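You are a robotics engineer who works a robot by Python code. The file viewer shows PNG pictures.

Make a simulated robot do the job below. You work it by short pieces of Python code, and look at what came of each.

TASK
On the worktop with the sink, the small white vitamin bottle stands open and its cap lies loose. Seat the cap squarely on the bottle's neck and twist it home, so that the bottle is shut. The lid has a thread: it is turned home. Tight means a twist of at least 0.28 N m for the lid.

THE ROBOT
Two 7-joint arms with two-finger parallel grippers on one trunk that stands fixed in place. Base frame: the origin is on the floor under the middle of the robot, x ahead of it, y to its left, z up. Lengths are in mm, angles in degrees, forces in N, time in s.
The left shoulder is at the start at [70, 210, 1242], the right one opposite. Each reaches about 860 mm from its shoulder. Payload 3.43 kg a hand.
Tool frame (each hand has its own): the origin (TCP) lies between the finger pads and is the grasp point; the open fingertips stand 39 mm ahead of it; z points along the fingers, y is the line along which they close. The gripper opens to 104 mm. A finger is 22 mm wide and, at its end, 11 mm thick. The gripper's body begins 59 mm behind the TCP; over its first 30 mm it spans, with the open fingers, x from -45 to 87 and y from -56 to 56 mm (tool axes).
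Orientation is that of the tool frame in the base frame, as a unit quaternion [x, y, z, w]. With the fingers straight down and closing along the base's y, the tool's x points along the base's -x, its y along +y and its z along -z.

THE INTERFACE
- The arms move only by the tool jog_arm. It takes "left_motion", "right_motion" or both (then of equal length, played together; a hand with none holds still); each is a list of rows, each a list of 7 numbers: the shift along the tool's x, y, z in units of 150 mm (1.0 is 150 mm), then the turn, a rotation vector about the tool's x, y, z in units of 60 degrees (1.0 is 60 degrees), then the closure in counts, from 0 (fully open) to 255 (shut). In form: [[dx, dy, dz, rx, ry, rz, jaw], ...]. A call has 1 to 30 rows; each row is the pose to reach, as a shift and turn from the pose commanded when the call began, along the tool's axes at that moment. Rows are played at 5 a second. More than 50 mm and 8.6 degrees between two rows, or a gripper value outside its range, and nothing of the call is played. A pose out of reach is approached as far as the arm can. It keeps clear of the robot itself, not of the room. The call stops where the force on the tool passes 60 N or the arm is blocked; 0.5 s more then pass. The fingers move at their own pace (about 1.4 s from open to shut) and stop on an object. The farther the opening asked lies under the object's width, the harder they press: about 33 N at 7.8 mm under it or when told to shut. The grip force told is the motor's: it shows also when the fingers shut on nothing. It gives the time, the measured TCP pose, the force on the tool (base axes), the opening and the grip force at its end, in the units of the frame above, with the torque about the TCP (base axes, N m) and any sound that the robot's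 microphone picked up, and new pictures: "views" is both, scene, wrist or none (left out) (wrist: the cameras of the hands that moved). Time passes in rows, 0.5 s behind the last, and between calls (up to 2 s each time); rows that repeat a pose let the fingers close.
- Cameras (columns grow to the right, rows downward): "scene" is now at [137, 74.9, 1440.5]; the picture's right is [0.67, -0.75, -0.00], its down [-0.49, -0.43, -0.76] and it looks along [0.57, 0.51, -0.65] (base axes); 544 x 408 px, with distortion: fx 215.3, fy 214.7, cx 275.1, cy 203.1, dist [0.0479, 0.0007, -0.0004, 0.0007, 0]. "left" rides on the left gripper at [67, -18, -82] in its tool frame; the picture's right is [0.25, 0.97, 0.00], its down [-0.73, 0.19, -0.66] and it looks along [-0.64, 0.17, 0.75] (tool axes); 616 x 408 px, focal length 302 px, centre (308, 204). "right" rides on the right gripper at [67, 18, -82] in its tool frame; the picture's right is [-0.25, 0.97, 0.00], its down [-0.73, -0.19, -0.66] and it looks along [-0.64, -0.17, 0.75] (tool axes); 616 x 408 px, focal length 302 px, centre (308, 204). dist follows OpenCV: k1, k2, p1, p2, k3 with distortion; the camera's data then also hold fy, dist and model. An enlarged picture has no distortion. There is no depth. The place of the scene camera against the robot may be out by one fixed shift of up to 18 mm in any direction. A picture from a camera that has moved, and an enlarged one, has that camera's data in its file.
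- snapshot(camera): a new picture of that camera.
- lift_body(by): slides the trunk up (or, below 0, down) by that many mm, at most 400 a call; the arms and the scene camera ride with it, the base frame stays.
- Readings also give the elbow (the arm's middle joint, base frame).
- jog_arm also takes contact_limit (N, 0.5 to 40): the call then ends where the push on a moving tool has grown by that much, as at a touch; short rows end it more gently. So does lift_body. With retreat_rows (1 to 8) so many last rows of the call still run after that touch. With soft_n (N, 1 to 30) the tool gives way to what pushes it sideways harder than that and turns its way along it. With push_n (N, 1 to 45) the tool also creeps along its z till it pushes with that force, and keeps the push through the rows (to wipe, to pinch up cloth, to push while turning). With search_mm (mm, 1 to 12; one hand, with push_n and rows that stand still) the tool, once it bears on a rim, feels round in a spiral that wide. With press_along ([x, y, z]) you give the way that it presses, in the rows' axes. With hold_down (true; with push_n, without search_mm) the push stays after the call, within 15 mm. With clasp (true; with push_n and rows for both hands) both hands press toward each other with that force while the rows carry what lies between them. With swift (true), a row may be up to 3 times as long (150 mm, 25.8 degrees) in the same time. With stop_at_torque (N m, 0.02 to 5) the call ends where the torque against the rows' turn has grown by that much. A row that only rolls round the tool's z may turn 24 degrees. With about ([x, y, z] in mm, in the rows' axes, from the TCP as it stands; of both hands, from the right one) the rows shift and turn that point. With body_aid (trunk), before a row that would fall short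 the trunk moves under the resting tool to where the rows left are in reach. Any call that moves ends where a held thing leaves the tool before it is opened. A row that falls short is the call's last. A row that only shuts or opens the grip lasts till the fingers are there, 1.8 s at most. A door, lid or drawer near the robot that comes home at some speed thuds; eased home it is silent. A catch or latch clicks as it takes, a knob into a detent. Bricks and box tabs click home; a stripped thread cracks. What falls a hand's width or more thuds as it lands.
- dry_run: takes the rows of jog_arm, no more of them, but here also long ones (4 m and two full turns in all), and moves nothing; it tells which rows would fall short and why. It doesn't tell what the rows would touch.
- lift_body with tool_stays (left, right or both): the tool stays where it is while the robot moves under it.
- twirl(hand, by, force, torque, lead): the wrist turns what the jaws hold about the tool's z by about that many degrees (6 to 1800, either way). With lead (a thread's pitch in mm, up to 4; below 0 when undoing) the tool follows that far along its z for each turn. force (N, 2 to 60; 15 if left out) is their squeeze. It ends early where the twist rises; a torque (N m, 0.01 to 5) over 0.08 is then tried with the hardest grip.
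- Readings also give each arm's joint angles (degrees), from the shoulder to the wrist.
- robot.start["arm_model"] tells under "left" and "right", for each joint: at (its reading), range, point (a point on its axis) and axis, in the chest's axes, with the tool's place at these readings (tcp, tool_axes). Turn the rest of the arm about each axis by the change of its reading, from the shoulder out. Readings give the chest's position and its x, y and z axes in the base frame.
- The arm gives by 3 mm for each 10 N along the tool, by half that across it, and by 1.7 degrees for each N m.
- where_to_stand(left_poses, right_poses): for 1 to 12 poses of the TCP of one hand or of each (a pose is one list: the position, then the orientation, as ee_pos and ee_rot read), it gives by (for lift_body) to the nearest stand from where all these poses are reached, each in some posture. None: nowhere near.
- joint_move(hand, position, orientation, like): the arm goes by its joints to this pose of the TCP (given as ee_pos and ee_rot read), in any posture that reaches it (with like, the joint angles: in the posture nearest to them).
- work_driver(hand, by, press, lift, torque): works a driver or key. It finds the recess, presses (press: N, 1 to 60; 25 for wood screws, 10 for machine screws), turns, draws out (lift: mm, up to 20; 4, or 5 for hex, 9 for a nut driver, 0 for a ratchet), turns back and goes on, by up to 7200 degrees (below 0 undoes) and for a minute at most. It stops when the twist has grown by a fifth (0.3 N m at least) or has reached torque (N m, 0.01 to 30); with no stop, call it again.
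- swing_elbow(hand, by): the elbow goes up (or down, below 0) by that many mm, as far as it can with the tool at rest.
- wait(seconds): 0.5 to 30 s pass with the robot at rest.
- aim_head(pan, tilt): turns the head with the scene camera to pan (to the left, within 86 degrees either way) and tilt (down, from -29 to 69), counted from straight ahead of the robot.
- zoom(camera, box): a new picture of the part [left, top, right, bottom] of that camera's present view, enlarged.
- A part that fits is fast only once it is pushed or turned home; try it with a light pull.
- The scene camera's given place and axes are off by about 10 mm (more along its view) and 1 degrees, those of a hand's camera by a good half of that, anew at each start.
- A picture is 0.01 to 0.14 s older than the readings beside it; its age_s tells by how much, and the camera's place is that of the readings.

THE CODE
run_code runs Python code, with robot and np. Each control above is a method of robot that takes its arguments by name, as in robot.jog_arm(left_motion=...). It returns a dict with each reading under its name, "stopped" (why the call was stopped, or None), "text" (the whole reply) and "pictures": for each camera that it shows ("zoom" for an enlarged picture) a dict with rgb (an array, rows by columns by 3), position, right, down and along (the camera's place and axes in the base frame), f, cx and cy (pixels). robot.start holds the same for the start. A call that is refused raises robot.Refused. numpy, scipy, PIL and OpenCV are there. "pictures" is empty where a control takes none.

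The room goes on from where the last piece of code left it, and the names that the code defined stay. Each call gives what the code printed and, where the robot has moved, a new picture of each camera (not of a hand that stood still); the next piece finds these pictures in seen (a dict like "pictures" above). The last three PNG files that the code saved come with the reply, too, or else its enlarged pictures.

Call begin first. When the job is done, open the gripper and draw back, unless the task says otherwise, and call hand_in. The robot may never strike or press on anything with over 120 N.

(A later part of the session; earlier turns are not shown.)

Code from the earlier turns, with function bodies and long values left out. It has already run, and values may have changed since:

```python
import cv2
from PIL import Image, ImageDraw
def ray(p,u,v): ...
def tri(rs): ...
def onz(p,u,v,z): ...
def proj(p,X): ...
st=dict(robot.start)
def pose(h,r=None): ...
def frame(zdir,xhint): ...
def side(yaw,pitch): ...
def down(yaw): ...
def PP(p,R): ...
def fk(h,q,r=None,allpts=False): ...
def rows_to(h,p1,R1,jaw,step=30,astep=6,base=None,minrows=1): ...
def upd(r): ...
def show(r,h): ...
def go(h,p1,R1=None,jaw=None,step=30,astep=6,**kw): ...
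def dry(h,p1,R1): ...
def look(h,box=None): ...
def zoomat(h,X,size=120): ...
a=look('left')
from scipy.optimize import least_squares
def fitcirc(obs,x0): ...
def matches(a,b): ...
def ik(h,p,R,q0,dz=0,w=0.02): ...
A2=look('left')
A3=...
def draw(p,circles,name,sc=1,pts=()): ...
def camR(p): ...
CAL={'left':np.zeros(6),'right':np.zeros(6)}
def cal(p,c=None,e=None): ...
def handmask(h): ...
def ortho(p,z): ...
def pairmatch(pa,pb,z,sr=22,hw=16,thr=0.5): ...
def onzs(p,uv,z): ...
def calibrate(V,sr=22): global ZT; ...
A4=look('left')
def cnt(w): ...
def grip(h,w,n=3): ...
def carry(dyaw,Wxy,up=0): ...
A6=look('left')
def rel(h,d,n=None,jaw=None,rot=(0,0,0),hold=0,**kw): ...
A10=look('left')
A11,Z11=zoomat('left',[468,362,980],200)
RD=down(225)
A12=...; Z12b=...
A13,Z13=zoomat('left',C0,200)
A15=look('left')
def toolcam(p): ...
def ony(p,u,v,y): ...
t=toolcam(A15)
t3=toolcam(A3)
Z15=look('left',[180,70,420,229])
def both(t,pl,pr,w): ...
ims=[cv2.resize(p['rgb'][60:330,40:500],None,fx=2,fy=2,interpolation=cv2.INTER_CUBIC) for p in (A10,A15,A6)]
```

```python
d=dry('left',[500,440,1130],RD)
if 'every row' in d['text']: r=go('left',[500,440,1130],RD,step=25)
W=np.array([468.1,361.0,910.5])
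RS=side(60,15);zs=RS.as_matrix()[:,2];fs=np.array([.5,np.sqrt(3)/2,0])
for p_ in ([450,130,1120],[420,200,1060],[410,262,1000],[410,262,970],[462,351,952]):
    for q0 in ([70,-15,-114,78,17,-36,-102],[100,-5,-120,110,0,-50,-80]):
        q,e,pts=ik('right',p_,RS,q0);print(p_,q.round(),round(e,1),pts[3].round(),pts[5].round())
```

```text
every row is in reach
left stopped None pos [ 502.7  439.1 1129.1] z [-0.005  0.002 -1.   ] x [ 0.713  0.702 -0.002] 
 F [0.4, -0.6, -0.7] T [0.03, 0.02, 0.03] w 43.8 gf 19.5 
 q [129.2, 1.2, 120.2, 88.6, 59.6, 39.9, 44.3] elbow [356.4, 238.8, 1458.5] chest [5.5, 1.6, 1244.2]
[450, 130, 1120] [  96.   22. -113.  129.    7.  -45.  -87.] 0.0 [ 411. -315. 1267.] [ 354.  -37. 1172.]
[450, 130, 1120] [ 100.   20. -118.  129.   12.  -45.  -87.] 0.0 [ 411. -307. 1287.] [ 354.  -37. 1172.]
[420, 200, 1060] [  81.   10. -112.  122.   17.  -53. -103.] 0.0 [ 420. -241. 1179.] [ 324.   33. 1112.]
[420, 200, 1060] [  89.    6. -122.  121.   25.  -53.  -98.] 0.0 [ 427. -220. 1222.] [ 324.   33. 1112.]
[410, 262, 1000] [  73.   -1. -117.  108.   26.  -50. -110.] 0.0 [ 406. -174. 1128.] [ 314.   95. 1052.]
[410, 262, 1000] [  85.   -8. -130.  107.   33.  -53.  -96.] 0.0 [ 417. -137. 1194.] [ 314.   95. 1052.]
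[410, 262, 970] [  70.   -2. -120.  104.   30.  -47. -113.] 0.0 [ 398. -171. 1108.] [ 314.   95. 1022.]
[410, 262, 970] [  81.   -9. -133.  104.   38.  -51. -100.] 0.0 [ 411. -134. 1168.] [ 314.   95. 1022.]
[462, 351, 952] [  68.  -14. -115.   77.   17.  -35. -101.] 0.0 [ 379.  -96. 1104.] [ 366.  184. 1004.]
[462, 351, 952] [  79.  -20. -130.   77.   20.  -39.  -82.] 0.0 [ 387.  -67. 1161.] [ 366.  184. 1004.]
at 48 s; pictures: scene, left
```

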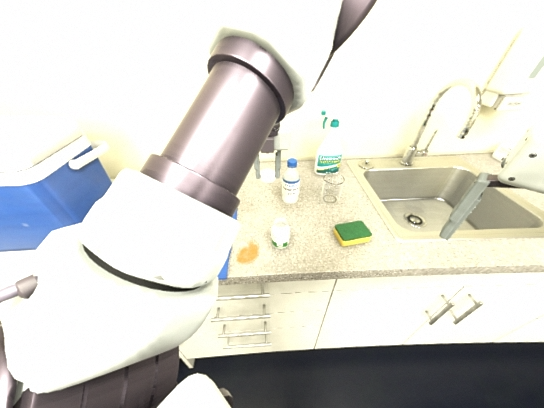

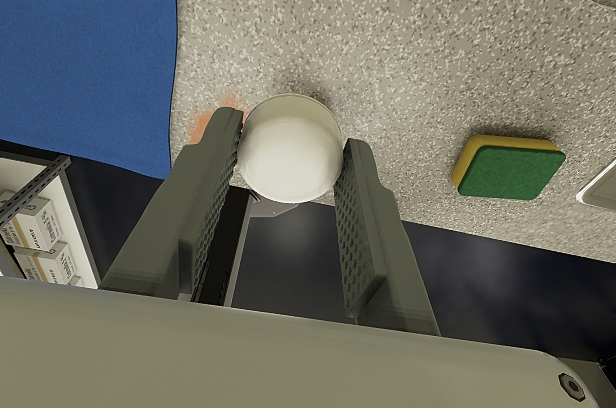

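```python
q0=np.array(st['right_joint angles']);q1=np.array([94,22,-110,129,5,-45,-88.])
for t_ in np.linspace(0,1,9):
    tcp,Rt,pts=fk('right',q0+(q1-q0)*t_,allpts=True);print(tcp.round(),pts[5].round(),pts[3].round())
r=upd(robot.joint_move(hand='right',position=[450,130,1120],orientation=list(map(float,RS.as_quat())),like=list(q1)));show(r,'right')
R1=look('right');Image.fromarray(R1['rgb']).save('a.png')
```

```text
[ 441.  -11. 1244.] [ 441.  -11. 1444.] [ 326. -222. 1494.]
[ 470.   11. 1201.] [ 452.   -9. 1398.] [ 347. -234. 1469.]
[ 485.   42. 1163.] [ 454.   -7. 1353.] [ 366. -246. 1442.]
[ 488.   76. 1134.] [ 449.   -7. 1311.] [ 381. -257. 1413.]
[ 481.  108. 1116.] [ 437.   -8. 1273.] [ 394. -269. 1384.]
[ 469.  133. 1110.] [ 420.  -11. 1239.] [ 403. -281. 1353.]
[ 457.  148. 1113.] [ 400.  -16. 1212.] [ 409. -293. 1321.]
[ 450.  148. 1120.] [ 377.  -23. 1190.] [ 412. -304. 1289.]
[ 448.  135. 1124.] [ 353.  -33. 1174.] [ 411. -316. 1258.]
right stopped None pos [ 450.5  130.4 1119.9] z [ 0.483  0.835 -0.265] x [0.133 0.229 0.964] 
 F [-1.1, -0.2, -0.1] T [-0.02, 0.0, -0.03] w 104.1 gf 0.0 
 q [91.7, 23.4, -106.0, 130.2, 0.0, -46.3, -86.9] elbow [408.6, -325.4, 1246.1] chest [5.1, 1.0, 1242.3]
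at 54 s; pictures: scene, right, a.png
```

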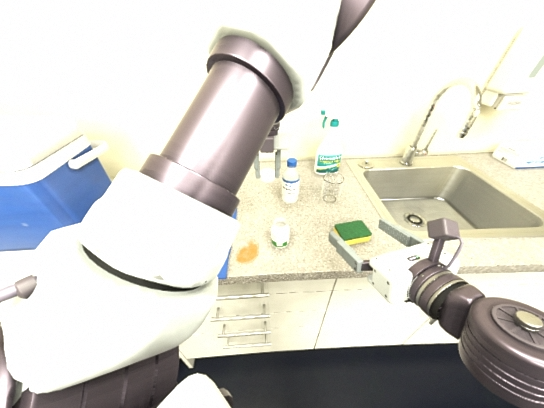

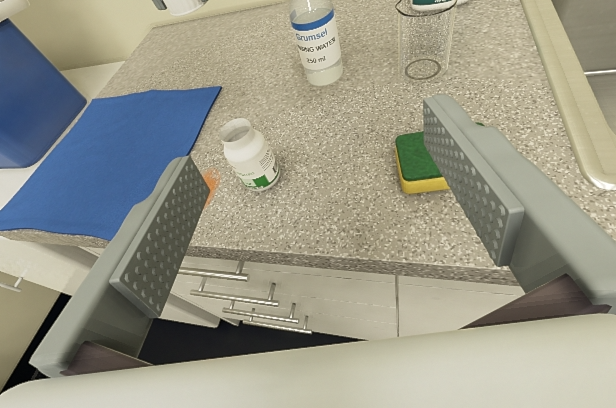

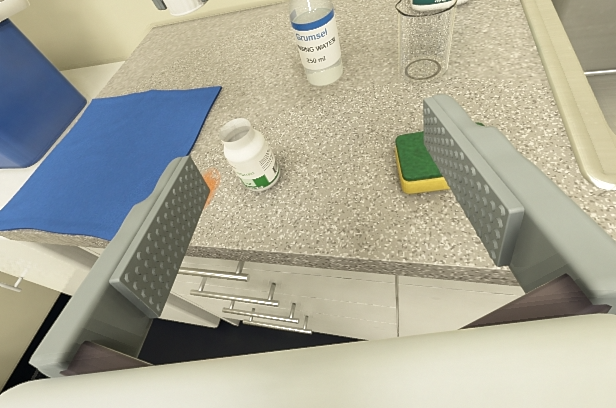

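```python
Zs=look('scene',[320,190,480,310])
d=dry('right',[420,215,1030],RS)
r=go('right',[420,215,1030],RS,step=22);R2=look('right')
GR_=np.array([W[0],W[1],944.])-12*zs
d=dry('right',GR_-85*zs,RS)
r=go('right',GR_-85*zs,RS,step=15);R3=look('right')
Zs2=look('scene',[250,190,410,310])
```

```text
every row is in reach
right stopped None pos [ 419.3  215.9 1028.9] z [ 0.485  0.836 -0.258] x [0.129 0.223 0.966] 
 F [-0.2, 0.3, 0.5] T [0.03, -0.02, -0.04] w 104.1 gf 0.0 
 q [72.1, 8.4, -109.6, 117.8, 20.1, -51.0, -113.3] elbow [405.9, -233.8, 1128.4] chest [3.8, 1.7, 1245.1]
every row is in reach
right stopped None pos [421.  279.4 970.3] z [ 0.485  0.836 -0.258] x [0.129 0.223 0.966] 
 F [0.9, 1.8, 1.1] T [0.01, 0.0, 0.01] w 104.1 gf 0.1 
 q [64.6, -1.7, -112.1, 100.7, 24.0, -44.8, -116.3] elbow [385.5, -169.3, 1081.0] chest [3.8, 2.0, 1245.1]
at 57 s; pictures: scene, right, 130_zoom.png, 137_zoom.png
```

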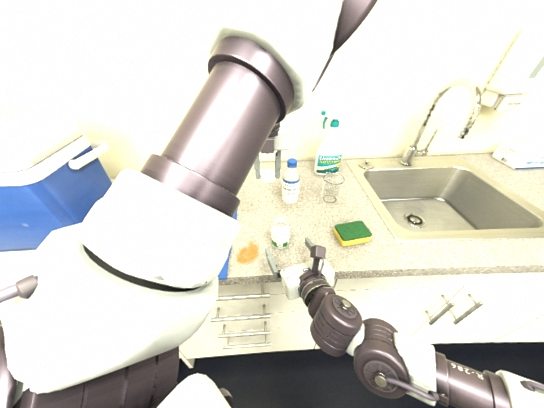

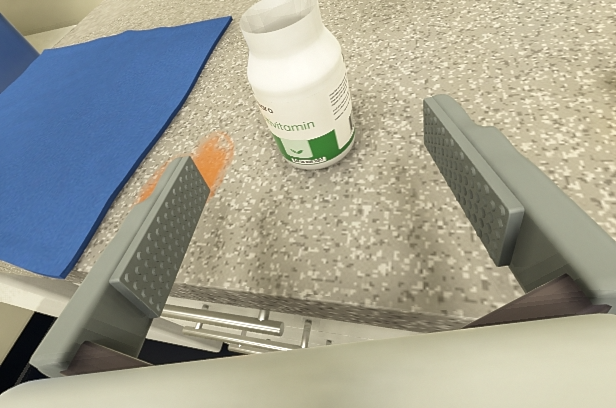

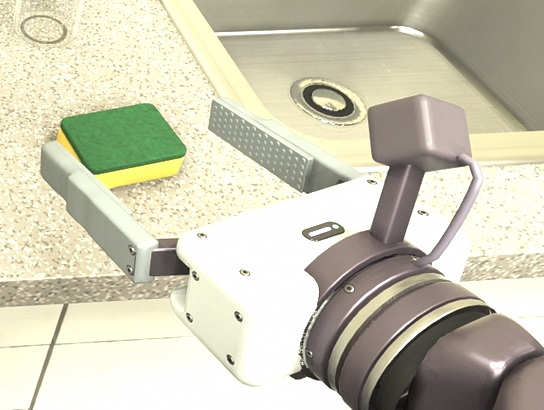

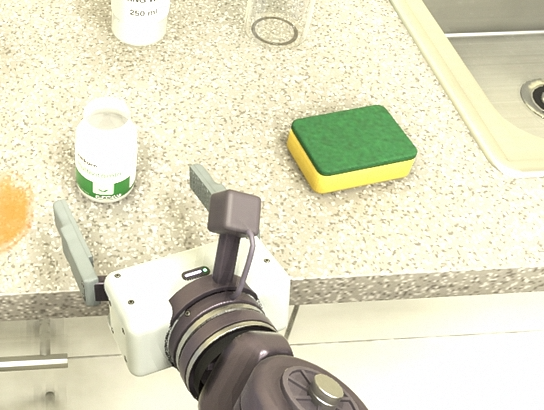

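```python
V=[a,A2,A3,A4,A11,A12,A13,R1,R2,R3]
s_=calibrate(V,20);s_=calibrate(V,6)
W3=np.array([468.06,361.0,1000.])
print(fitcirc([(cal(Z12b),[(114,180),(143,102),(220,72),(300,95),(378,215),(350,285),(270,319),(170,280)]),(cal(Z11),[(164,178),(275,60),(396,178),(275,295)])],[468,362,1000,19]))
ZR3=look('right',[170,0,440,179])
cs=[(W3,18.6),([W3[0],W3[1],973],25.5),([W3[0],W3[1],914],25.5)]
draw(cal(ZR3),cs,'a.png',2)
p,R=R3['pose']
draw(cal(R3),[],'c.png',2,[p+R.apply([x,y,zz]) for x in (11,-11) for y in (52,-52) for zz in (39,20,0,-20)])
```

```text
{(0, 1): 56, (0, 2): 54, (0, 3): 61, (0, 4): 55, (0, 5): 19, (0, 7): 48, (0, 8): 46, (0, 9): 53, (1, 2): 28, (1, 3): 6, (1, 4): 42, (1, 5): 25, (1, 6): 11, (1, 7): 71, (1, 8): 61, (1, 9): 63, (2, 3): 76, (2, 4): 16, (2, 5): 6, (2, 7): 67, (2, 8): 68, (2, 9): 22, (3, 4): 5, (3, 7): 52, (3, 8): 37, (3, 9): 9, (4, 5): 35, (4, 6): 8, (4, 7): 40, (4, 8): 32, (4, 9): 28, (5, 6): 13, (5, 7): 28, (5, 8): 19, (5, 9): 11, (6, 7): 10, (7, 8): 45, (7, 9): 45, (8, 9): 52}
{'left': array([-10.525,  49.44 , -11.884,  -0.082,   0.409,  -1.041]), 'right': array([-60.499, -88.426,  23.864,   0.846,   0.03 ,  -0.596])} 1036.0416894179582 sd [ 2.345 14.304 16.747  0.114  0.144  0.261  8.465 14.1   17.052  0.138
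  0.184  0.247 24.108] med res 0.1397816140583359
[[ -0.079  -0.063  48.904   0.144   0.305   0.039]
 [ 35.586  15.996  34.665  -0.26   -0.016   0.264]
 [ 28.649  25.396   4.261  -0.091   0.008   0.077]
 [ 29.148  39.175  -7.906  -0.129   0.034  -0.084]
 [ -1.143 -43.786 -24.065   0.163  -0.198  -0.033]
 [-26.494 -11.194  -0.035   0.      0.063  -0.002]
 [-53.749  -0.651 -33.373   0.111  -0.113  -0.553]
 [-19.573   0.724  44.746  -0.144  -0.061   0.04 ]
 [ -0.041  -3.155   0.041   0.009  -0.021   0.001]
 [  7.723   0.041 -34.122   0.161   0.093  -0.055]]
{(7, 8): 5}
{'left': array([0., 0., 0., 0., 0., 0.]), 'right': array([ 0.023,  0.054,  0.022, -1.589, -1.   , -0.048])} 1004.2050162175971 sd [6.    6.    6.    1.    1.    1.    6.    6.    6.    0.794 0.665 0.99
 7.516] med res 1.4193819265912047e-16
[[ 0.     0.    -0.    -0.     0.    -0.   ]
 [-0.     0.    -0.     0.    -0.    -0.   ]
 [ 0.    -0.    -0.    -0.    -0.     0.   ]
 [-0.    -0.    -0.     0.     0.    -0.   ]
 [-0.    -0.    -0.     0.     0.     0.   ]
 [-0.    -0.    -0.     0.     0.    -0.   ]
 [ 0.    -0.     0.    -0.     0.    -0.   ]
 [-0.112  0.056 -0.021 -0.023 -0.042  0.022]
 [ 0.112 -0.056  0.022  0.004  0.025 -0.023]
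 [ 0.     0.    -0.     0.    -0.    -0.   ]]
(array([ 465.299,  368.794, 1000.181,   17.934]), np.float64(0.3578923989225231))
at 57 s; pictures: a.png, c.png
```

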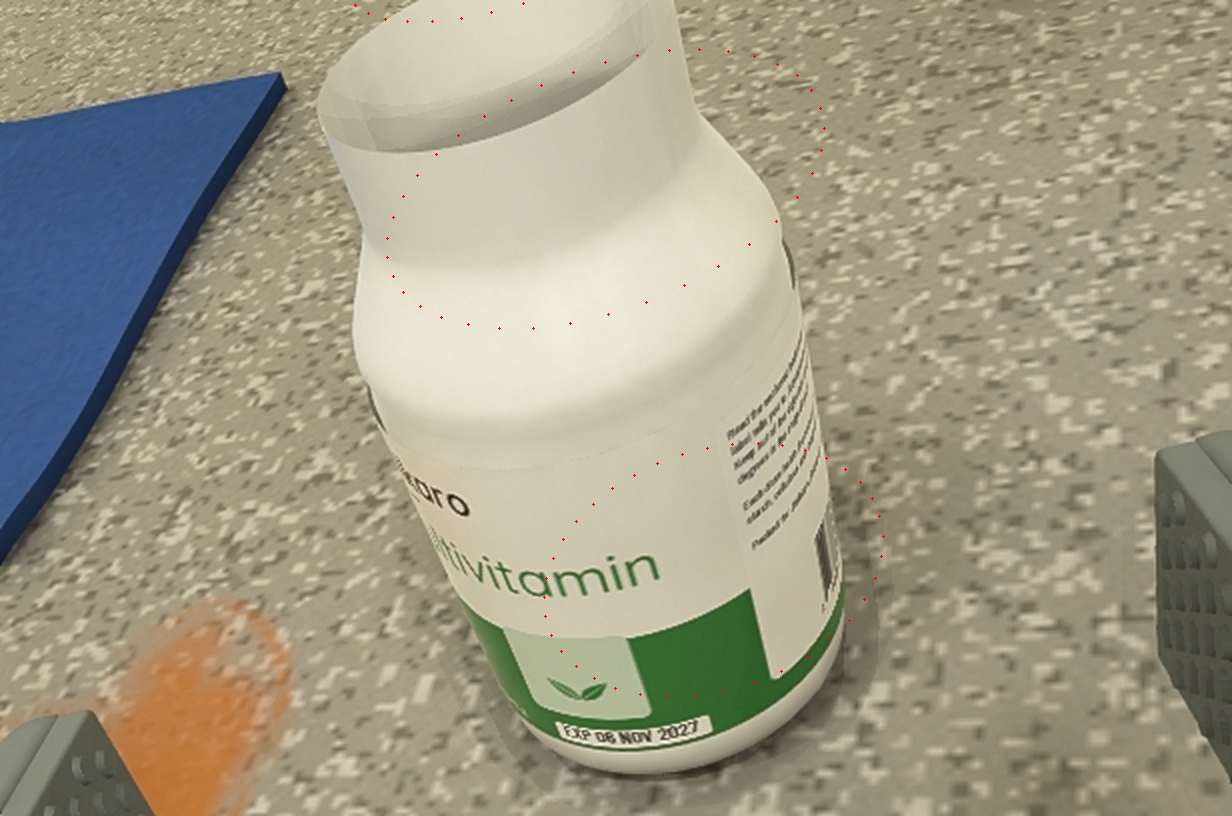

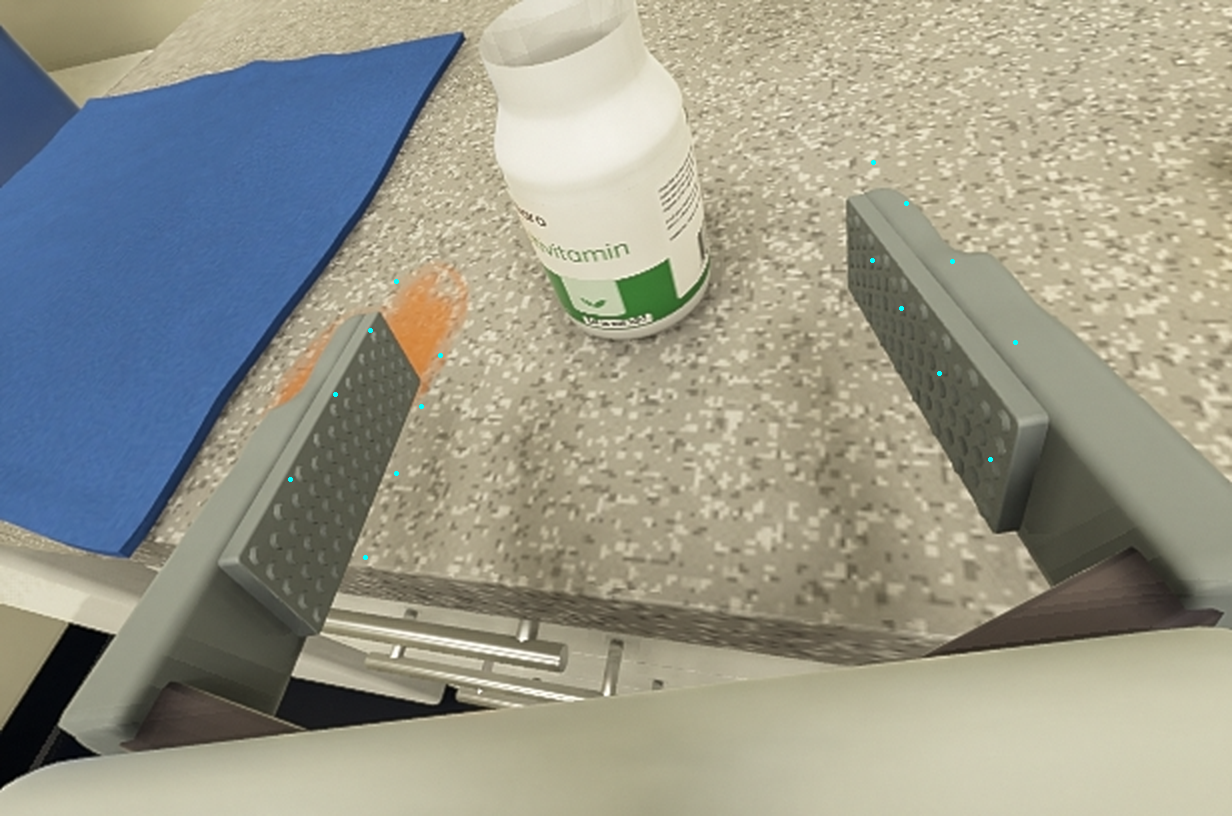

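```python
CAL['left']=np.array([7.537,4.629,-2.963,-0.227,0.201,-0.402]);CAL['right']=np.zeros(6);ZT=910.7
def calibrate(V,sr=22):
    global ZT
    Ms={}
    for i in range(len(V)):
        for j in range(i+1,len(V)):
            m=pairmatch(V[i],V[j],ZT,sr)
            if len(m)>=5:Ms[i,j]=m[::max(1,len(m)//20)]
    print(sum(len(v) for v in Ms.values()))
    def f(x):
        C={'left':x[:6],'right':x[6:12]};z=x[12];E=x[13:].reshape(-1,6)
        cv=[cal(v,C[v['h']],E[i]) for i,v in enumerate(V)]
        res=np.concatenate([((onzs(cv[i],m[:,:2],z)-onzs(cv[j],m[:,2:],z))[:,:2]/0.6).ravel() for (i,j),m in Ms.items()])
        res=np.sign(res)*np.sqrt(np.log1p(res**2)+1e-12)
        return np.r_[res,(E/[.6,.6,.6,.15,.15,.15]).ravel(),x[:12]/([6,6,6,1,1,1]*2),(z-910.7)/0.5]
    s=least_squares(f,np.r_[CAL['left'],CAL['right'],ZT,np.zeros(6*len(V))],max_nfev=40)
    CAL['left']=s.x[:6];CAL['right']=s.x[6:12];ZT=s.x[12]
    print(CAL,ZT,'med res',np.median(np.abs(s.fun))*.6);print(s.x[13:].reshape(-1,6))
    return s
s_=calibrate(V,20);s_=calibrate(V,6)
print(fitcirc([(cal(Z12b),[(114,180),(143,102),(220,72),(300,95),(378,215),(350,285),(270,319),(170,280)]),(cal(Z11),[(164,178),(275,60),(396,178),(275,295)])],[468,362,1000,19]))
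draw(cal(ZR3),cs,'a.png',2)
p,R=R3['pose']
draw(cal(R3),[],'c.png',2,[p+R.apply([x,y,zz]) for x in (11,-11) for y in (52,-52) for zz in (39,20,0,-20)])
```

```text
799
{'left': array([ 6.781,  4.561, -2.511, -0.219,  0.262, -0.551]), 'right': array([-0.123, -1.212, -1.478,  0.737,  0.092, -0.029])} 910.8060377799433 med res 0.08342405467158301
[[-0.027 -0.2   -0.078  0.092  0.005 -0.096]
 [ 0.674  0.386  0.194 -0.036  0.039  0.106]
 [ 0.067  0.107  0.396  0.017  0.013  0.078]
 [-0.373 -0.295  0.86  -0.03  -0.004 -0.07 ]
 [-0.551  0.1   -0.555 -0.005 -0.05  -0.006]
 [ 0.415  0.008 -1.012 -0.067  0.028  0.041]
 [-0.137 -0.06   0.169  0.024 -0.024 -0.066]
 [-0.035 -0.297 -0.06  -0.027 -0.033 -0.019]
 [-0.118  0.462  0.397  0.013 -0.027  0.004]
 [ 0.153 -0.177 -0.351  0.03   0.062  0.015]]
831
{'left': array([ 6.737,  4.399, -2.57 , -0.223,  0.223, -0.569]), 'right': array([-0.387, -1.143, -0.898,  0.787,  0.099, -0.025])} 910.7670331624659 med res 0.06753551688827997
[[-0.015 -0.224  0.02   0.08   0.087 -0.071]
 [ 0.794  0.588 -0.039 -0.033  0.018  0.062]
 [ 0.194  0.12   0.156  0.011 -0.026  0.077]
 [-0.411 -0.432  0.787 -0.057 -0.014 -0.054]
 [-0.615  0.183 -0.421  0.023 -0.046 -0.013]
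 [ 0.307 -0.058 -0.945 -0.063  0.049  0.032]
 [-0.186 -0.132  0.417  0.033 -0.063 -0.046]
 [ 0.035 -0.33  -0.045 -0.049 -0.054 -0.011]
 [-0.121  0.456  0.38   0.01  -0.029  0.002]
 [ 0.082 -0.138 -0.344  0.057  0.085  0.008]]
(array([ 467.522,  361.522, 1000.375,   18.513]), np.float64(0.6609407451446145))
at 57 s; pictures: a.png, c.png
```

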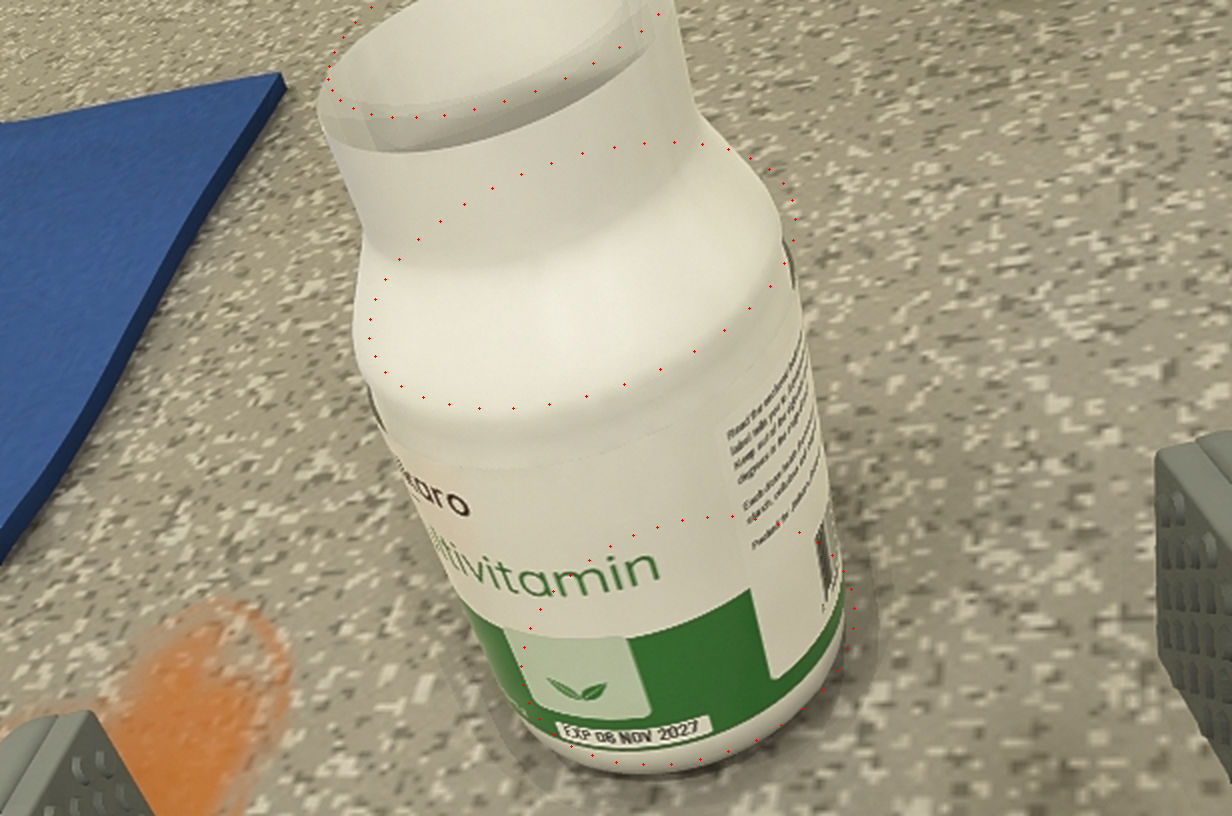

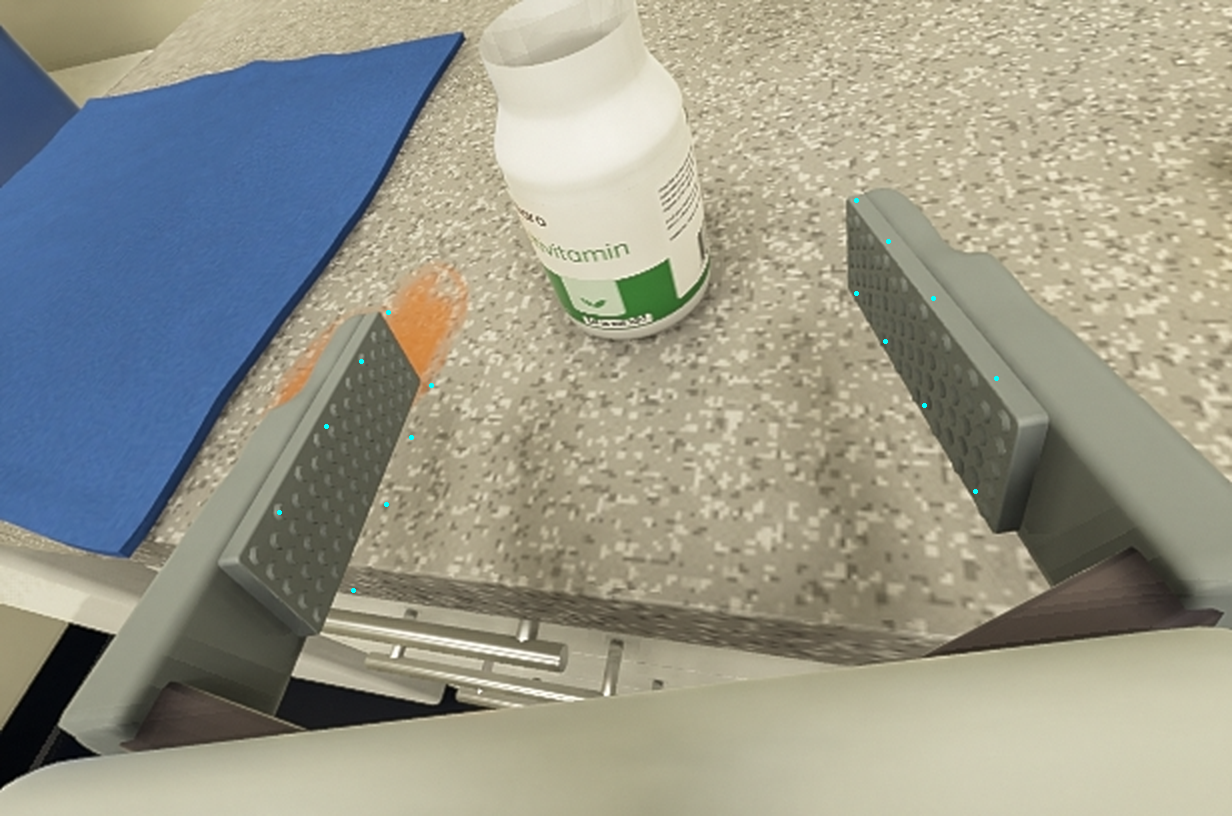

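```python
W3=np.array([467.5,361.5,999.])
GR_=np.array([W3[0],W3[1],944.])-11*zs
dry('right',GR_,RS)
r=go('right',GR_-30*zs,RS,step=12,contact_limit=5)
r=go('right',GR_,RS,step=8,contact_limit=5)
R4=look('right')
Zs3=look('scene',[240,180,360,270])
```

```text
every row is in reach
right stopped None pos [447.  328.9 954.8] z [ 0.479  0.839 -0.258] x [0.128 0.223 0.966] 
 F [0.7, -0.5, -0.2] T [0.01, 0.0, 0.04] w 104.1 gf 0.0 
 q [64.0, -8.6, -110.1, 86.3, 17.6, -37.9, -110.0] elbow [377.3, -128.5, 1080.1] chest [4.8, 3.4, 1243.6]
right stopped None pos [463.1 349.8 946.8] z [ 0.484  0.835 -0.26 ] x [0.131 0.224 0.966] 
 F [-0.2, -0.1, 0.1] T [0.02, 0.04, 0.0] w 104.1 gf 0.0 
 q [63.0, -12.4, -109.1, 78.1, 15.5, -34.3, -108.2] elbow [367.5, -103.7, 1081.6] chest [4.9, 3.3, 1243.6]
at 61 s; pictures: scene, right, 144_zoom.png
```

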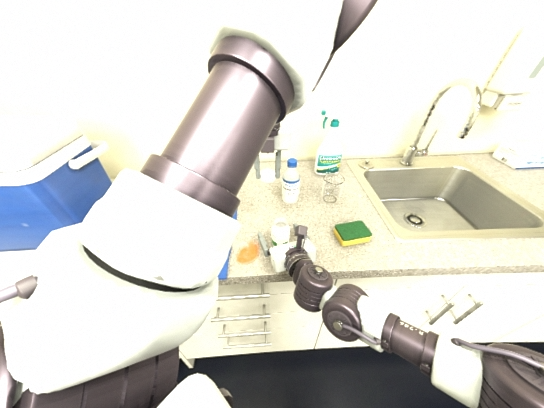

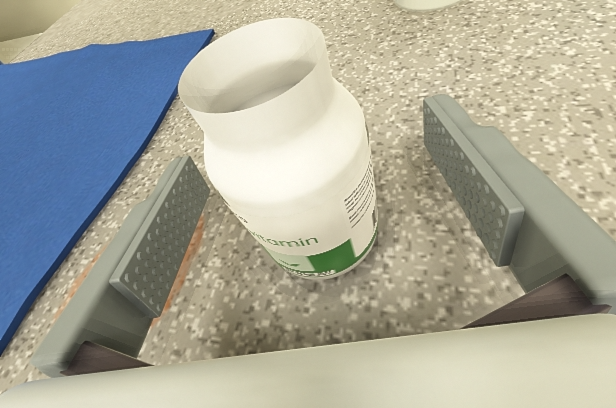

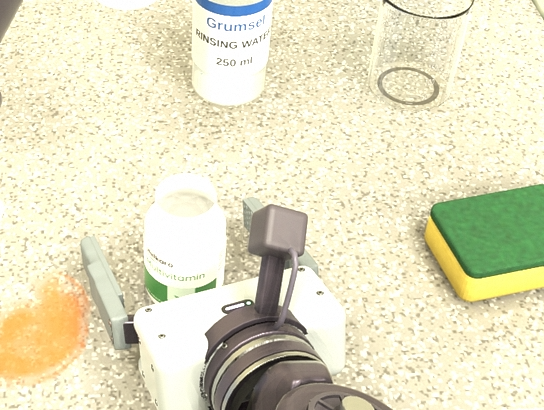

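```python
r=rel('right',[-1.3,0.75,0],n=2)
r=grip('right',60);r=grip('right',53);r=grip('right',42,4)
R5=look('right');ZR5=look('right',[150,0,390,159])
Image.fromarray(cv2.resize(ZR5['rgb'],None,fx=2,fy=2,interpolation=cv2.INTER_CUBIC)).save('a.png')
```

```text
right stopped None pos [463.  349.9 946.4] z [ 0.484  0.835 -0.26 ] x [0.131 0.224 0.966] 
 F [0.5, 0.3, 0.8] T [0.02, -0.01, -0.01] w 104.1 gf 0.0 
 q [63.0, -12.5, -109.1, 78.1, 15.5, -34.3, -108.2] elbow [367.5, -103.7, 1081.6] chest [4.8, 3.4, 1243.6]
right stopped None pos [462.7 350.1 947. ] z [ 0.486  0.836 -0.255] x [0.127 0.221 0.967] 
 F [-0.5, -0.6, 0.2] T [0.03, 0.01, -0.01] w 59.4 gf 0.1 
 q [62.9, -12.5, -109.3, 78.0, 16.1, -34.2, -108.6] elbow [367.5, -103.7, 1081.6] chest [4.8, 3.4, 1243.6]
right stopped None pos [463.  351.1 946.2] z [ 0.483  0.837 -0.256] x [0.128 0.221 0.967] 
 F [-0.6, 1.2, 0.4] T [-0.01, -0.02, 0.02] w 53.7 gf 0.1 
 q [62.9, -12.5, -109.3, 78.1, 16.0, -34.3, -108.5] elbow [367.5, -103.7, 1081.6] chest [4.8, 3.4, 1243.6]
right stopped None pos [463.4 351.5 946. ] z [ 0.485  0.836 -0.258] x [0.129 0.223 0.966] 
 F [-1.0, -0.5, -0.5] T [0.0, -0.03, 0.02] w 51.1 gf 26.5 
 q [62.9, -12.5, -109.2, 78.0, 15.8, -34.3, -108.4] elbow [367.5, -103.7, 1081.6] chest [4.8, 3.4, 1243.6]
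at 66 s; pictures: scene, right, a.png
```

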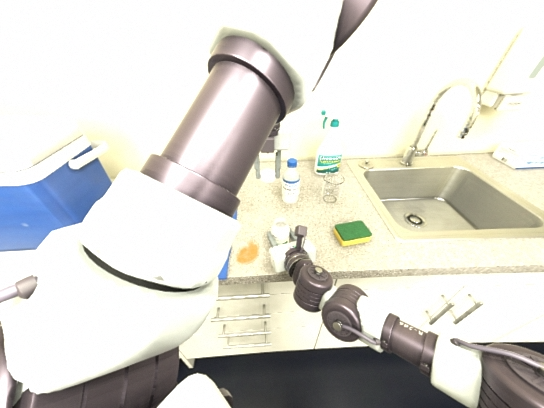

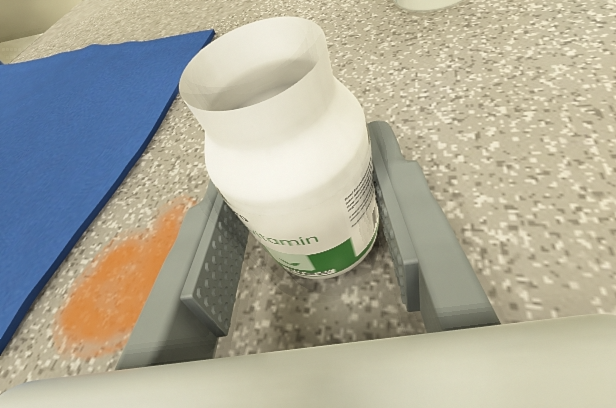

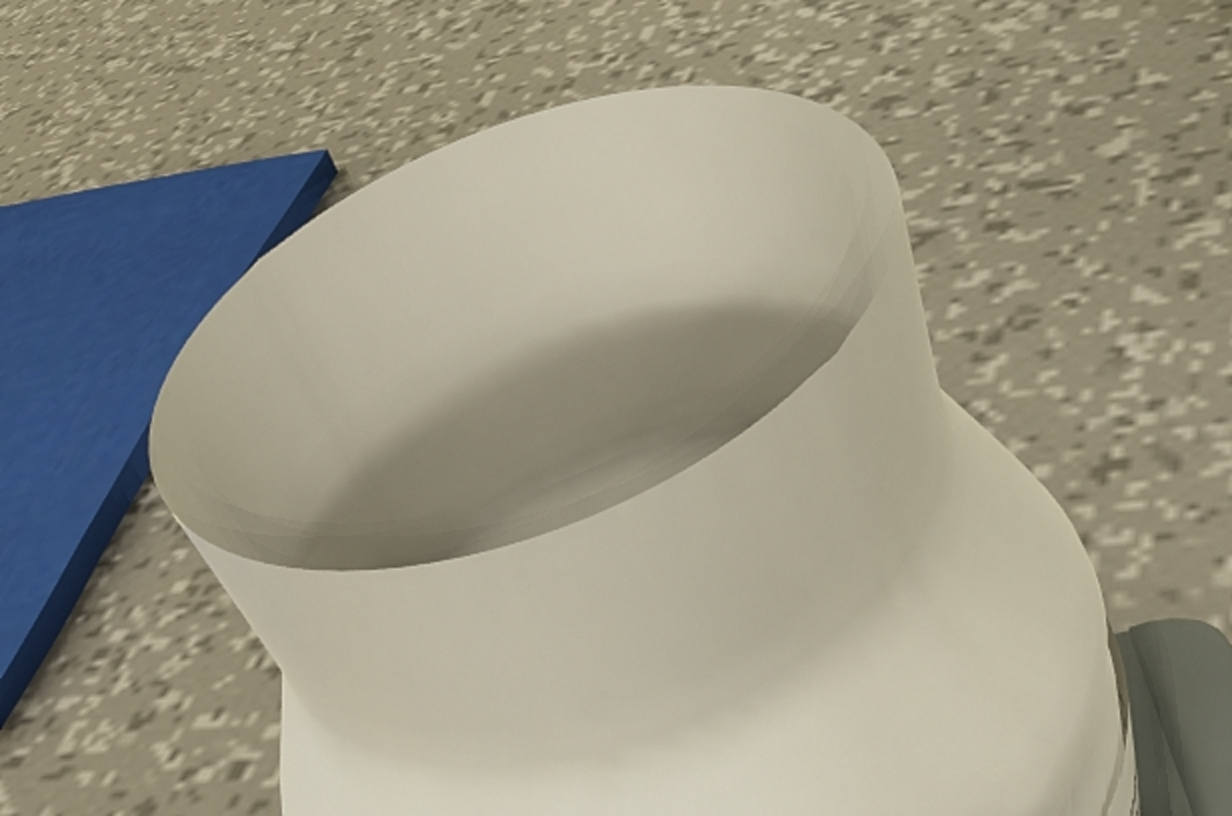

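```python
r=grip('right',34,4)
RD=down(240)
d=dry('left',[W3[0],W3[1],1110],RD);dry('left',[W3[0],W3[1],1015],RD)
if 'every row' in d['text']:
    r=go('left',[W3[0],W3[1],1110],RD,step=18)
    r=go('left',[W3[0],W3[1],1072],RD,step=10,contact_limit=4)
    L1=look('left');ZL1=look('left',[180,0,420,159]);R6=look('right');ZR6=look('right',[150,0,390,159])
    Image.fromarray(R6['rgb']).save('a.png');Image.fromarray(cv2.resize(ZL1['rgb'],None,fx=2,fy=2,interpolation=cv2.INTER_CUBIC)).save('b.png')
```

```text
right stopped None pos [463.4 351.6 946. ] z [ 0.485  0.836 -0.258] x [0.129 0.223 0.966] 
 F [0.5, -0.8, 0.3] T [-0.02, 0.0, 0.01] w 51.1 gf 26.8 
 q [62.9, -12.5, -109.2, 78.0, 15.8, -34.3, -108.4] elbow [367.5, -103.7, 1081.6] chest [4.8, 3.4, 1243.6]
every row is in reach
every row is in reach
left stopped None pos [ 467.3  361.4 1110.5] z [-0.001  0.002 -1.   ] x [0.502 0.865 0.001] 
 F [0.5, -0.1, 0.0] T [0.01, 0.0, 0.01] w 43.8 gf 19.2 
 q [132.2, -11.0, 123.2, 107.8, 54.9, 32.3, 55.2] elbow [342.7, 165.1, 1466.0] chest [4.5, 1.6, 1242.0]
left stopped None pos [ 468.3  362.9 1073.3] z [-0.001 -0.003 -1.   ] x [ 0.504  0.864 -0.003] 
 F [0.6, -0.4, -0.9] T [-0.03, 0.02, 0.0] w 43.8 gf 19.7 
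 q [127.8, -10.4, 124.1, 108.7, 53.7, 27.1, 54.1] elbow [360.2, 172.4, 1444.5] chest [4.6, 1.4, 1243.0]
at 70 s; pictures: scene, left, a.png, b.png
```

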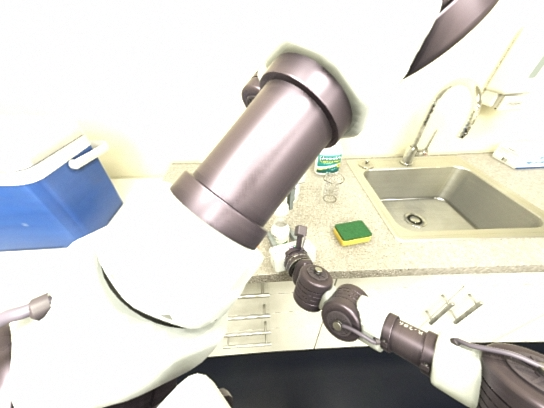

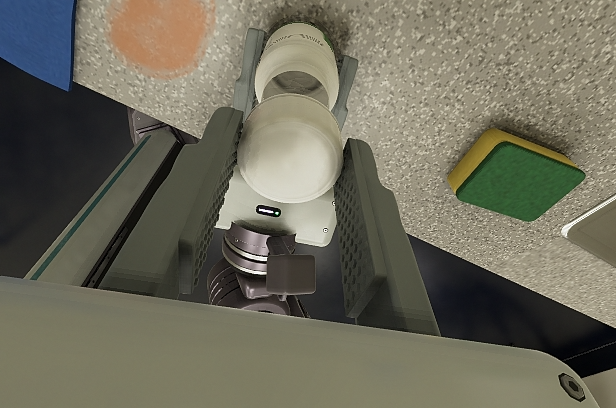

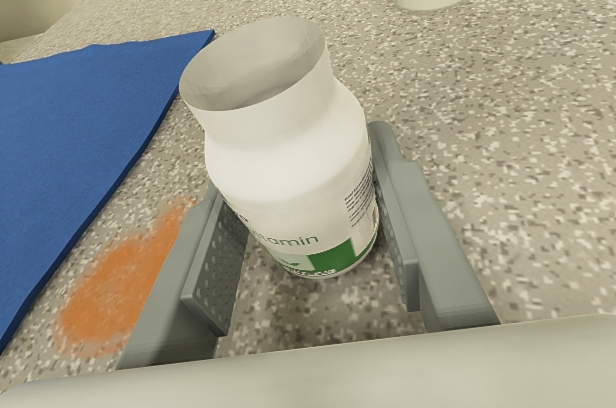

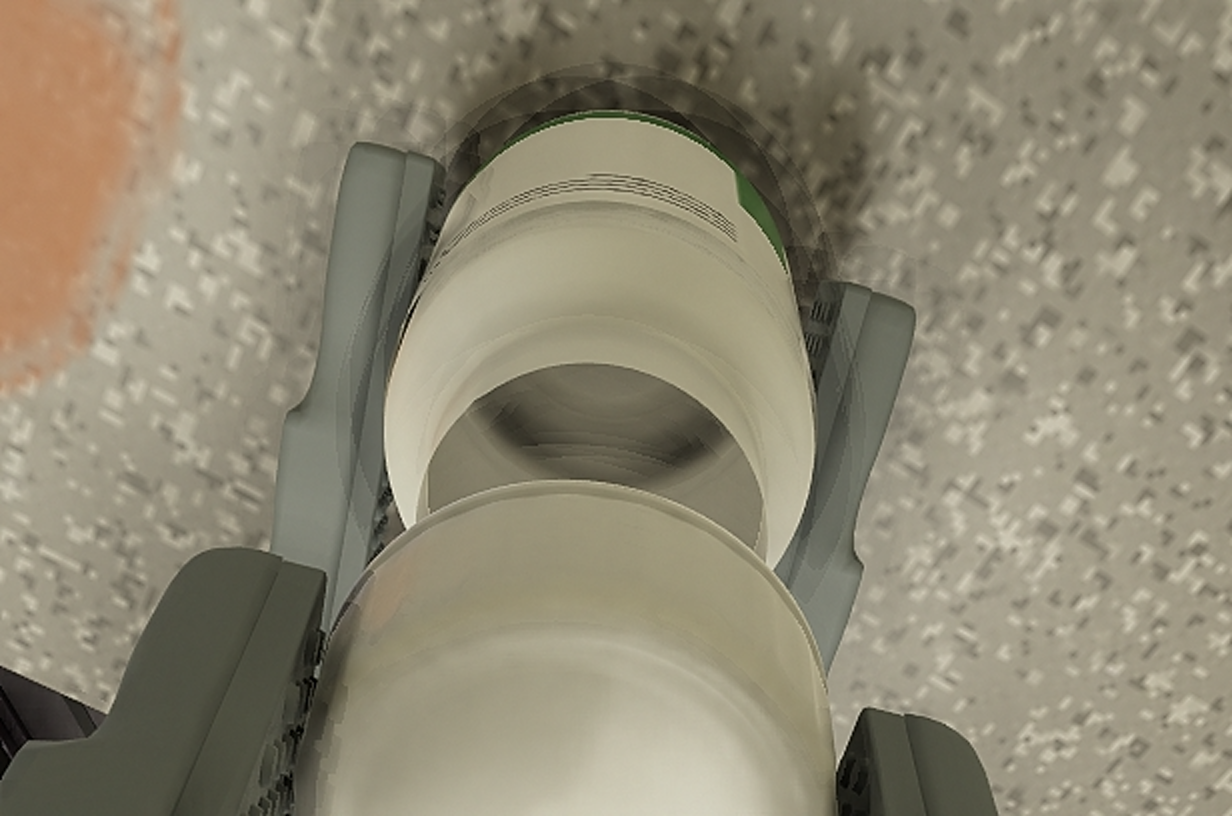

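```python
h2=lambda L_:[((u+.5)/2-.5,(v+.5)/2-.5) for u,v in L_]
rimR=h2([(150,445),(175,517),(350,571),(600,510),(750,428),(837,353),(895,190),(850,118),(700,85),(500,125),(300,228),(200,325)])
rimL=h2([(428,470),(475,400),(530,371),(590,362),(670,381),(730,430),(762,495)])
Nk,e=fitcirc([(cal(ZR5),rimR),(cal(ZL1),rimL)],[467,361,999,18.5]);print('neck',Nk,e)
capL=h2([(330,632),(370,562),(450,505),(560,479),(680,503),(775,572),(820,655)])
t=toolcam(ZL1)
for zc in (30,31.5,33):
    P_=np.array([onz(t,u,v,zc)[:2] for u,v in capL])
    s=least_squares(lambda x:np.linalg.norm(P_-x[:2],axis=1)-x[2],[0,0,22]);print(zc,s.x,np.abs(s.fun).max())
r=go('left',[Nk[0],Nk[1],Nk[2]+31.5+5],RD,step=8,contact_limit=3)
L2=look('left');ZL2=look('left',[180,20,420,179]);R7=look('right');ZR7=look('right',[130,0,400,179])
Image.fromarray(L2['rgb']).save('a.png');Image.fromarray(cv2.resize(ZL2['rgb'],None,fx=2,fy=2,interpolation=cv2.INTER_CUBIC)).save('b.png');Image.fromarray(cv2.resize(ZR7['rgb'],None,fx=2,fy=2,interpolation=cv2.INTER_CUBIC)).save('c.png')
```

```text
neck [466.526 361.938 998.328  18.565] 0.2308310297802727
30 [ 0.877 -1.582 21.624] 0.08570652172640081
31.5 [ 0.022 -1.447 21.901] 0.08680415363613037
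33 [-0.833 -1.312 22.178] 0.08790178698754048
left stopped stopped in row 5 (left hand): the force on the tool changed by as much as was asked; the commanded pose now lies on the row's line, as far along as the tool got pos [ 469.4  362.1 1037.2] z [ 0.003  0.002 -1.   ] x [0.494 0.87  0.003] 
 F [-0.4, -0.7, -0.3] T [0.0, -0.01, 0.0] w 43.8 gf 19.8 
 q [123.5, -10.2, 125.4, 109.5, 52.6, 21.8, 54.1] elbow [373.4, 171.6, 1424.0] chest [4.7, 1.5, 1242.9]
at 73 s; pictures: scene, left, a.png, b.png, c.png
```

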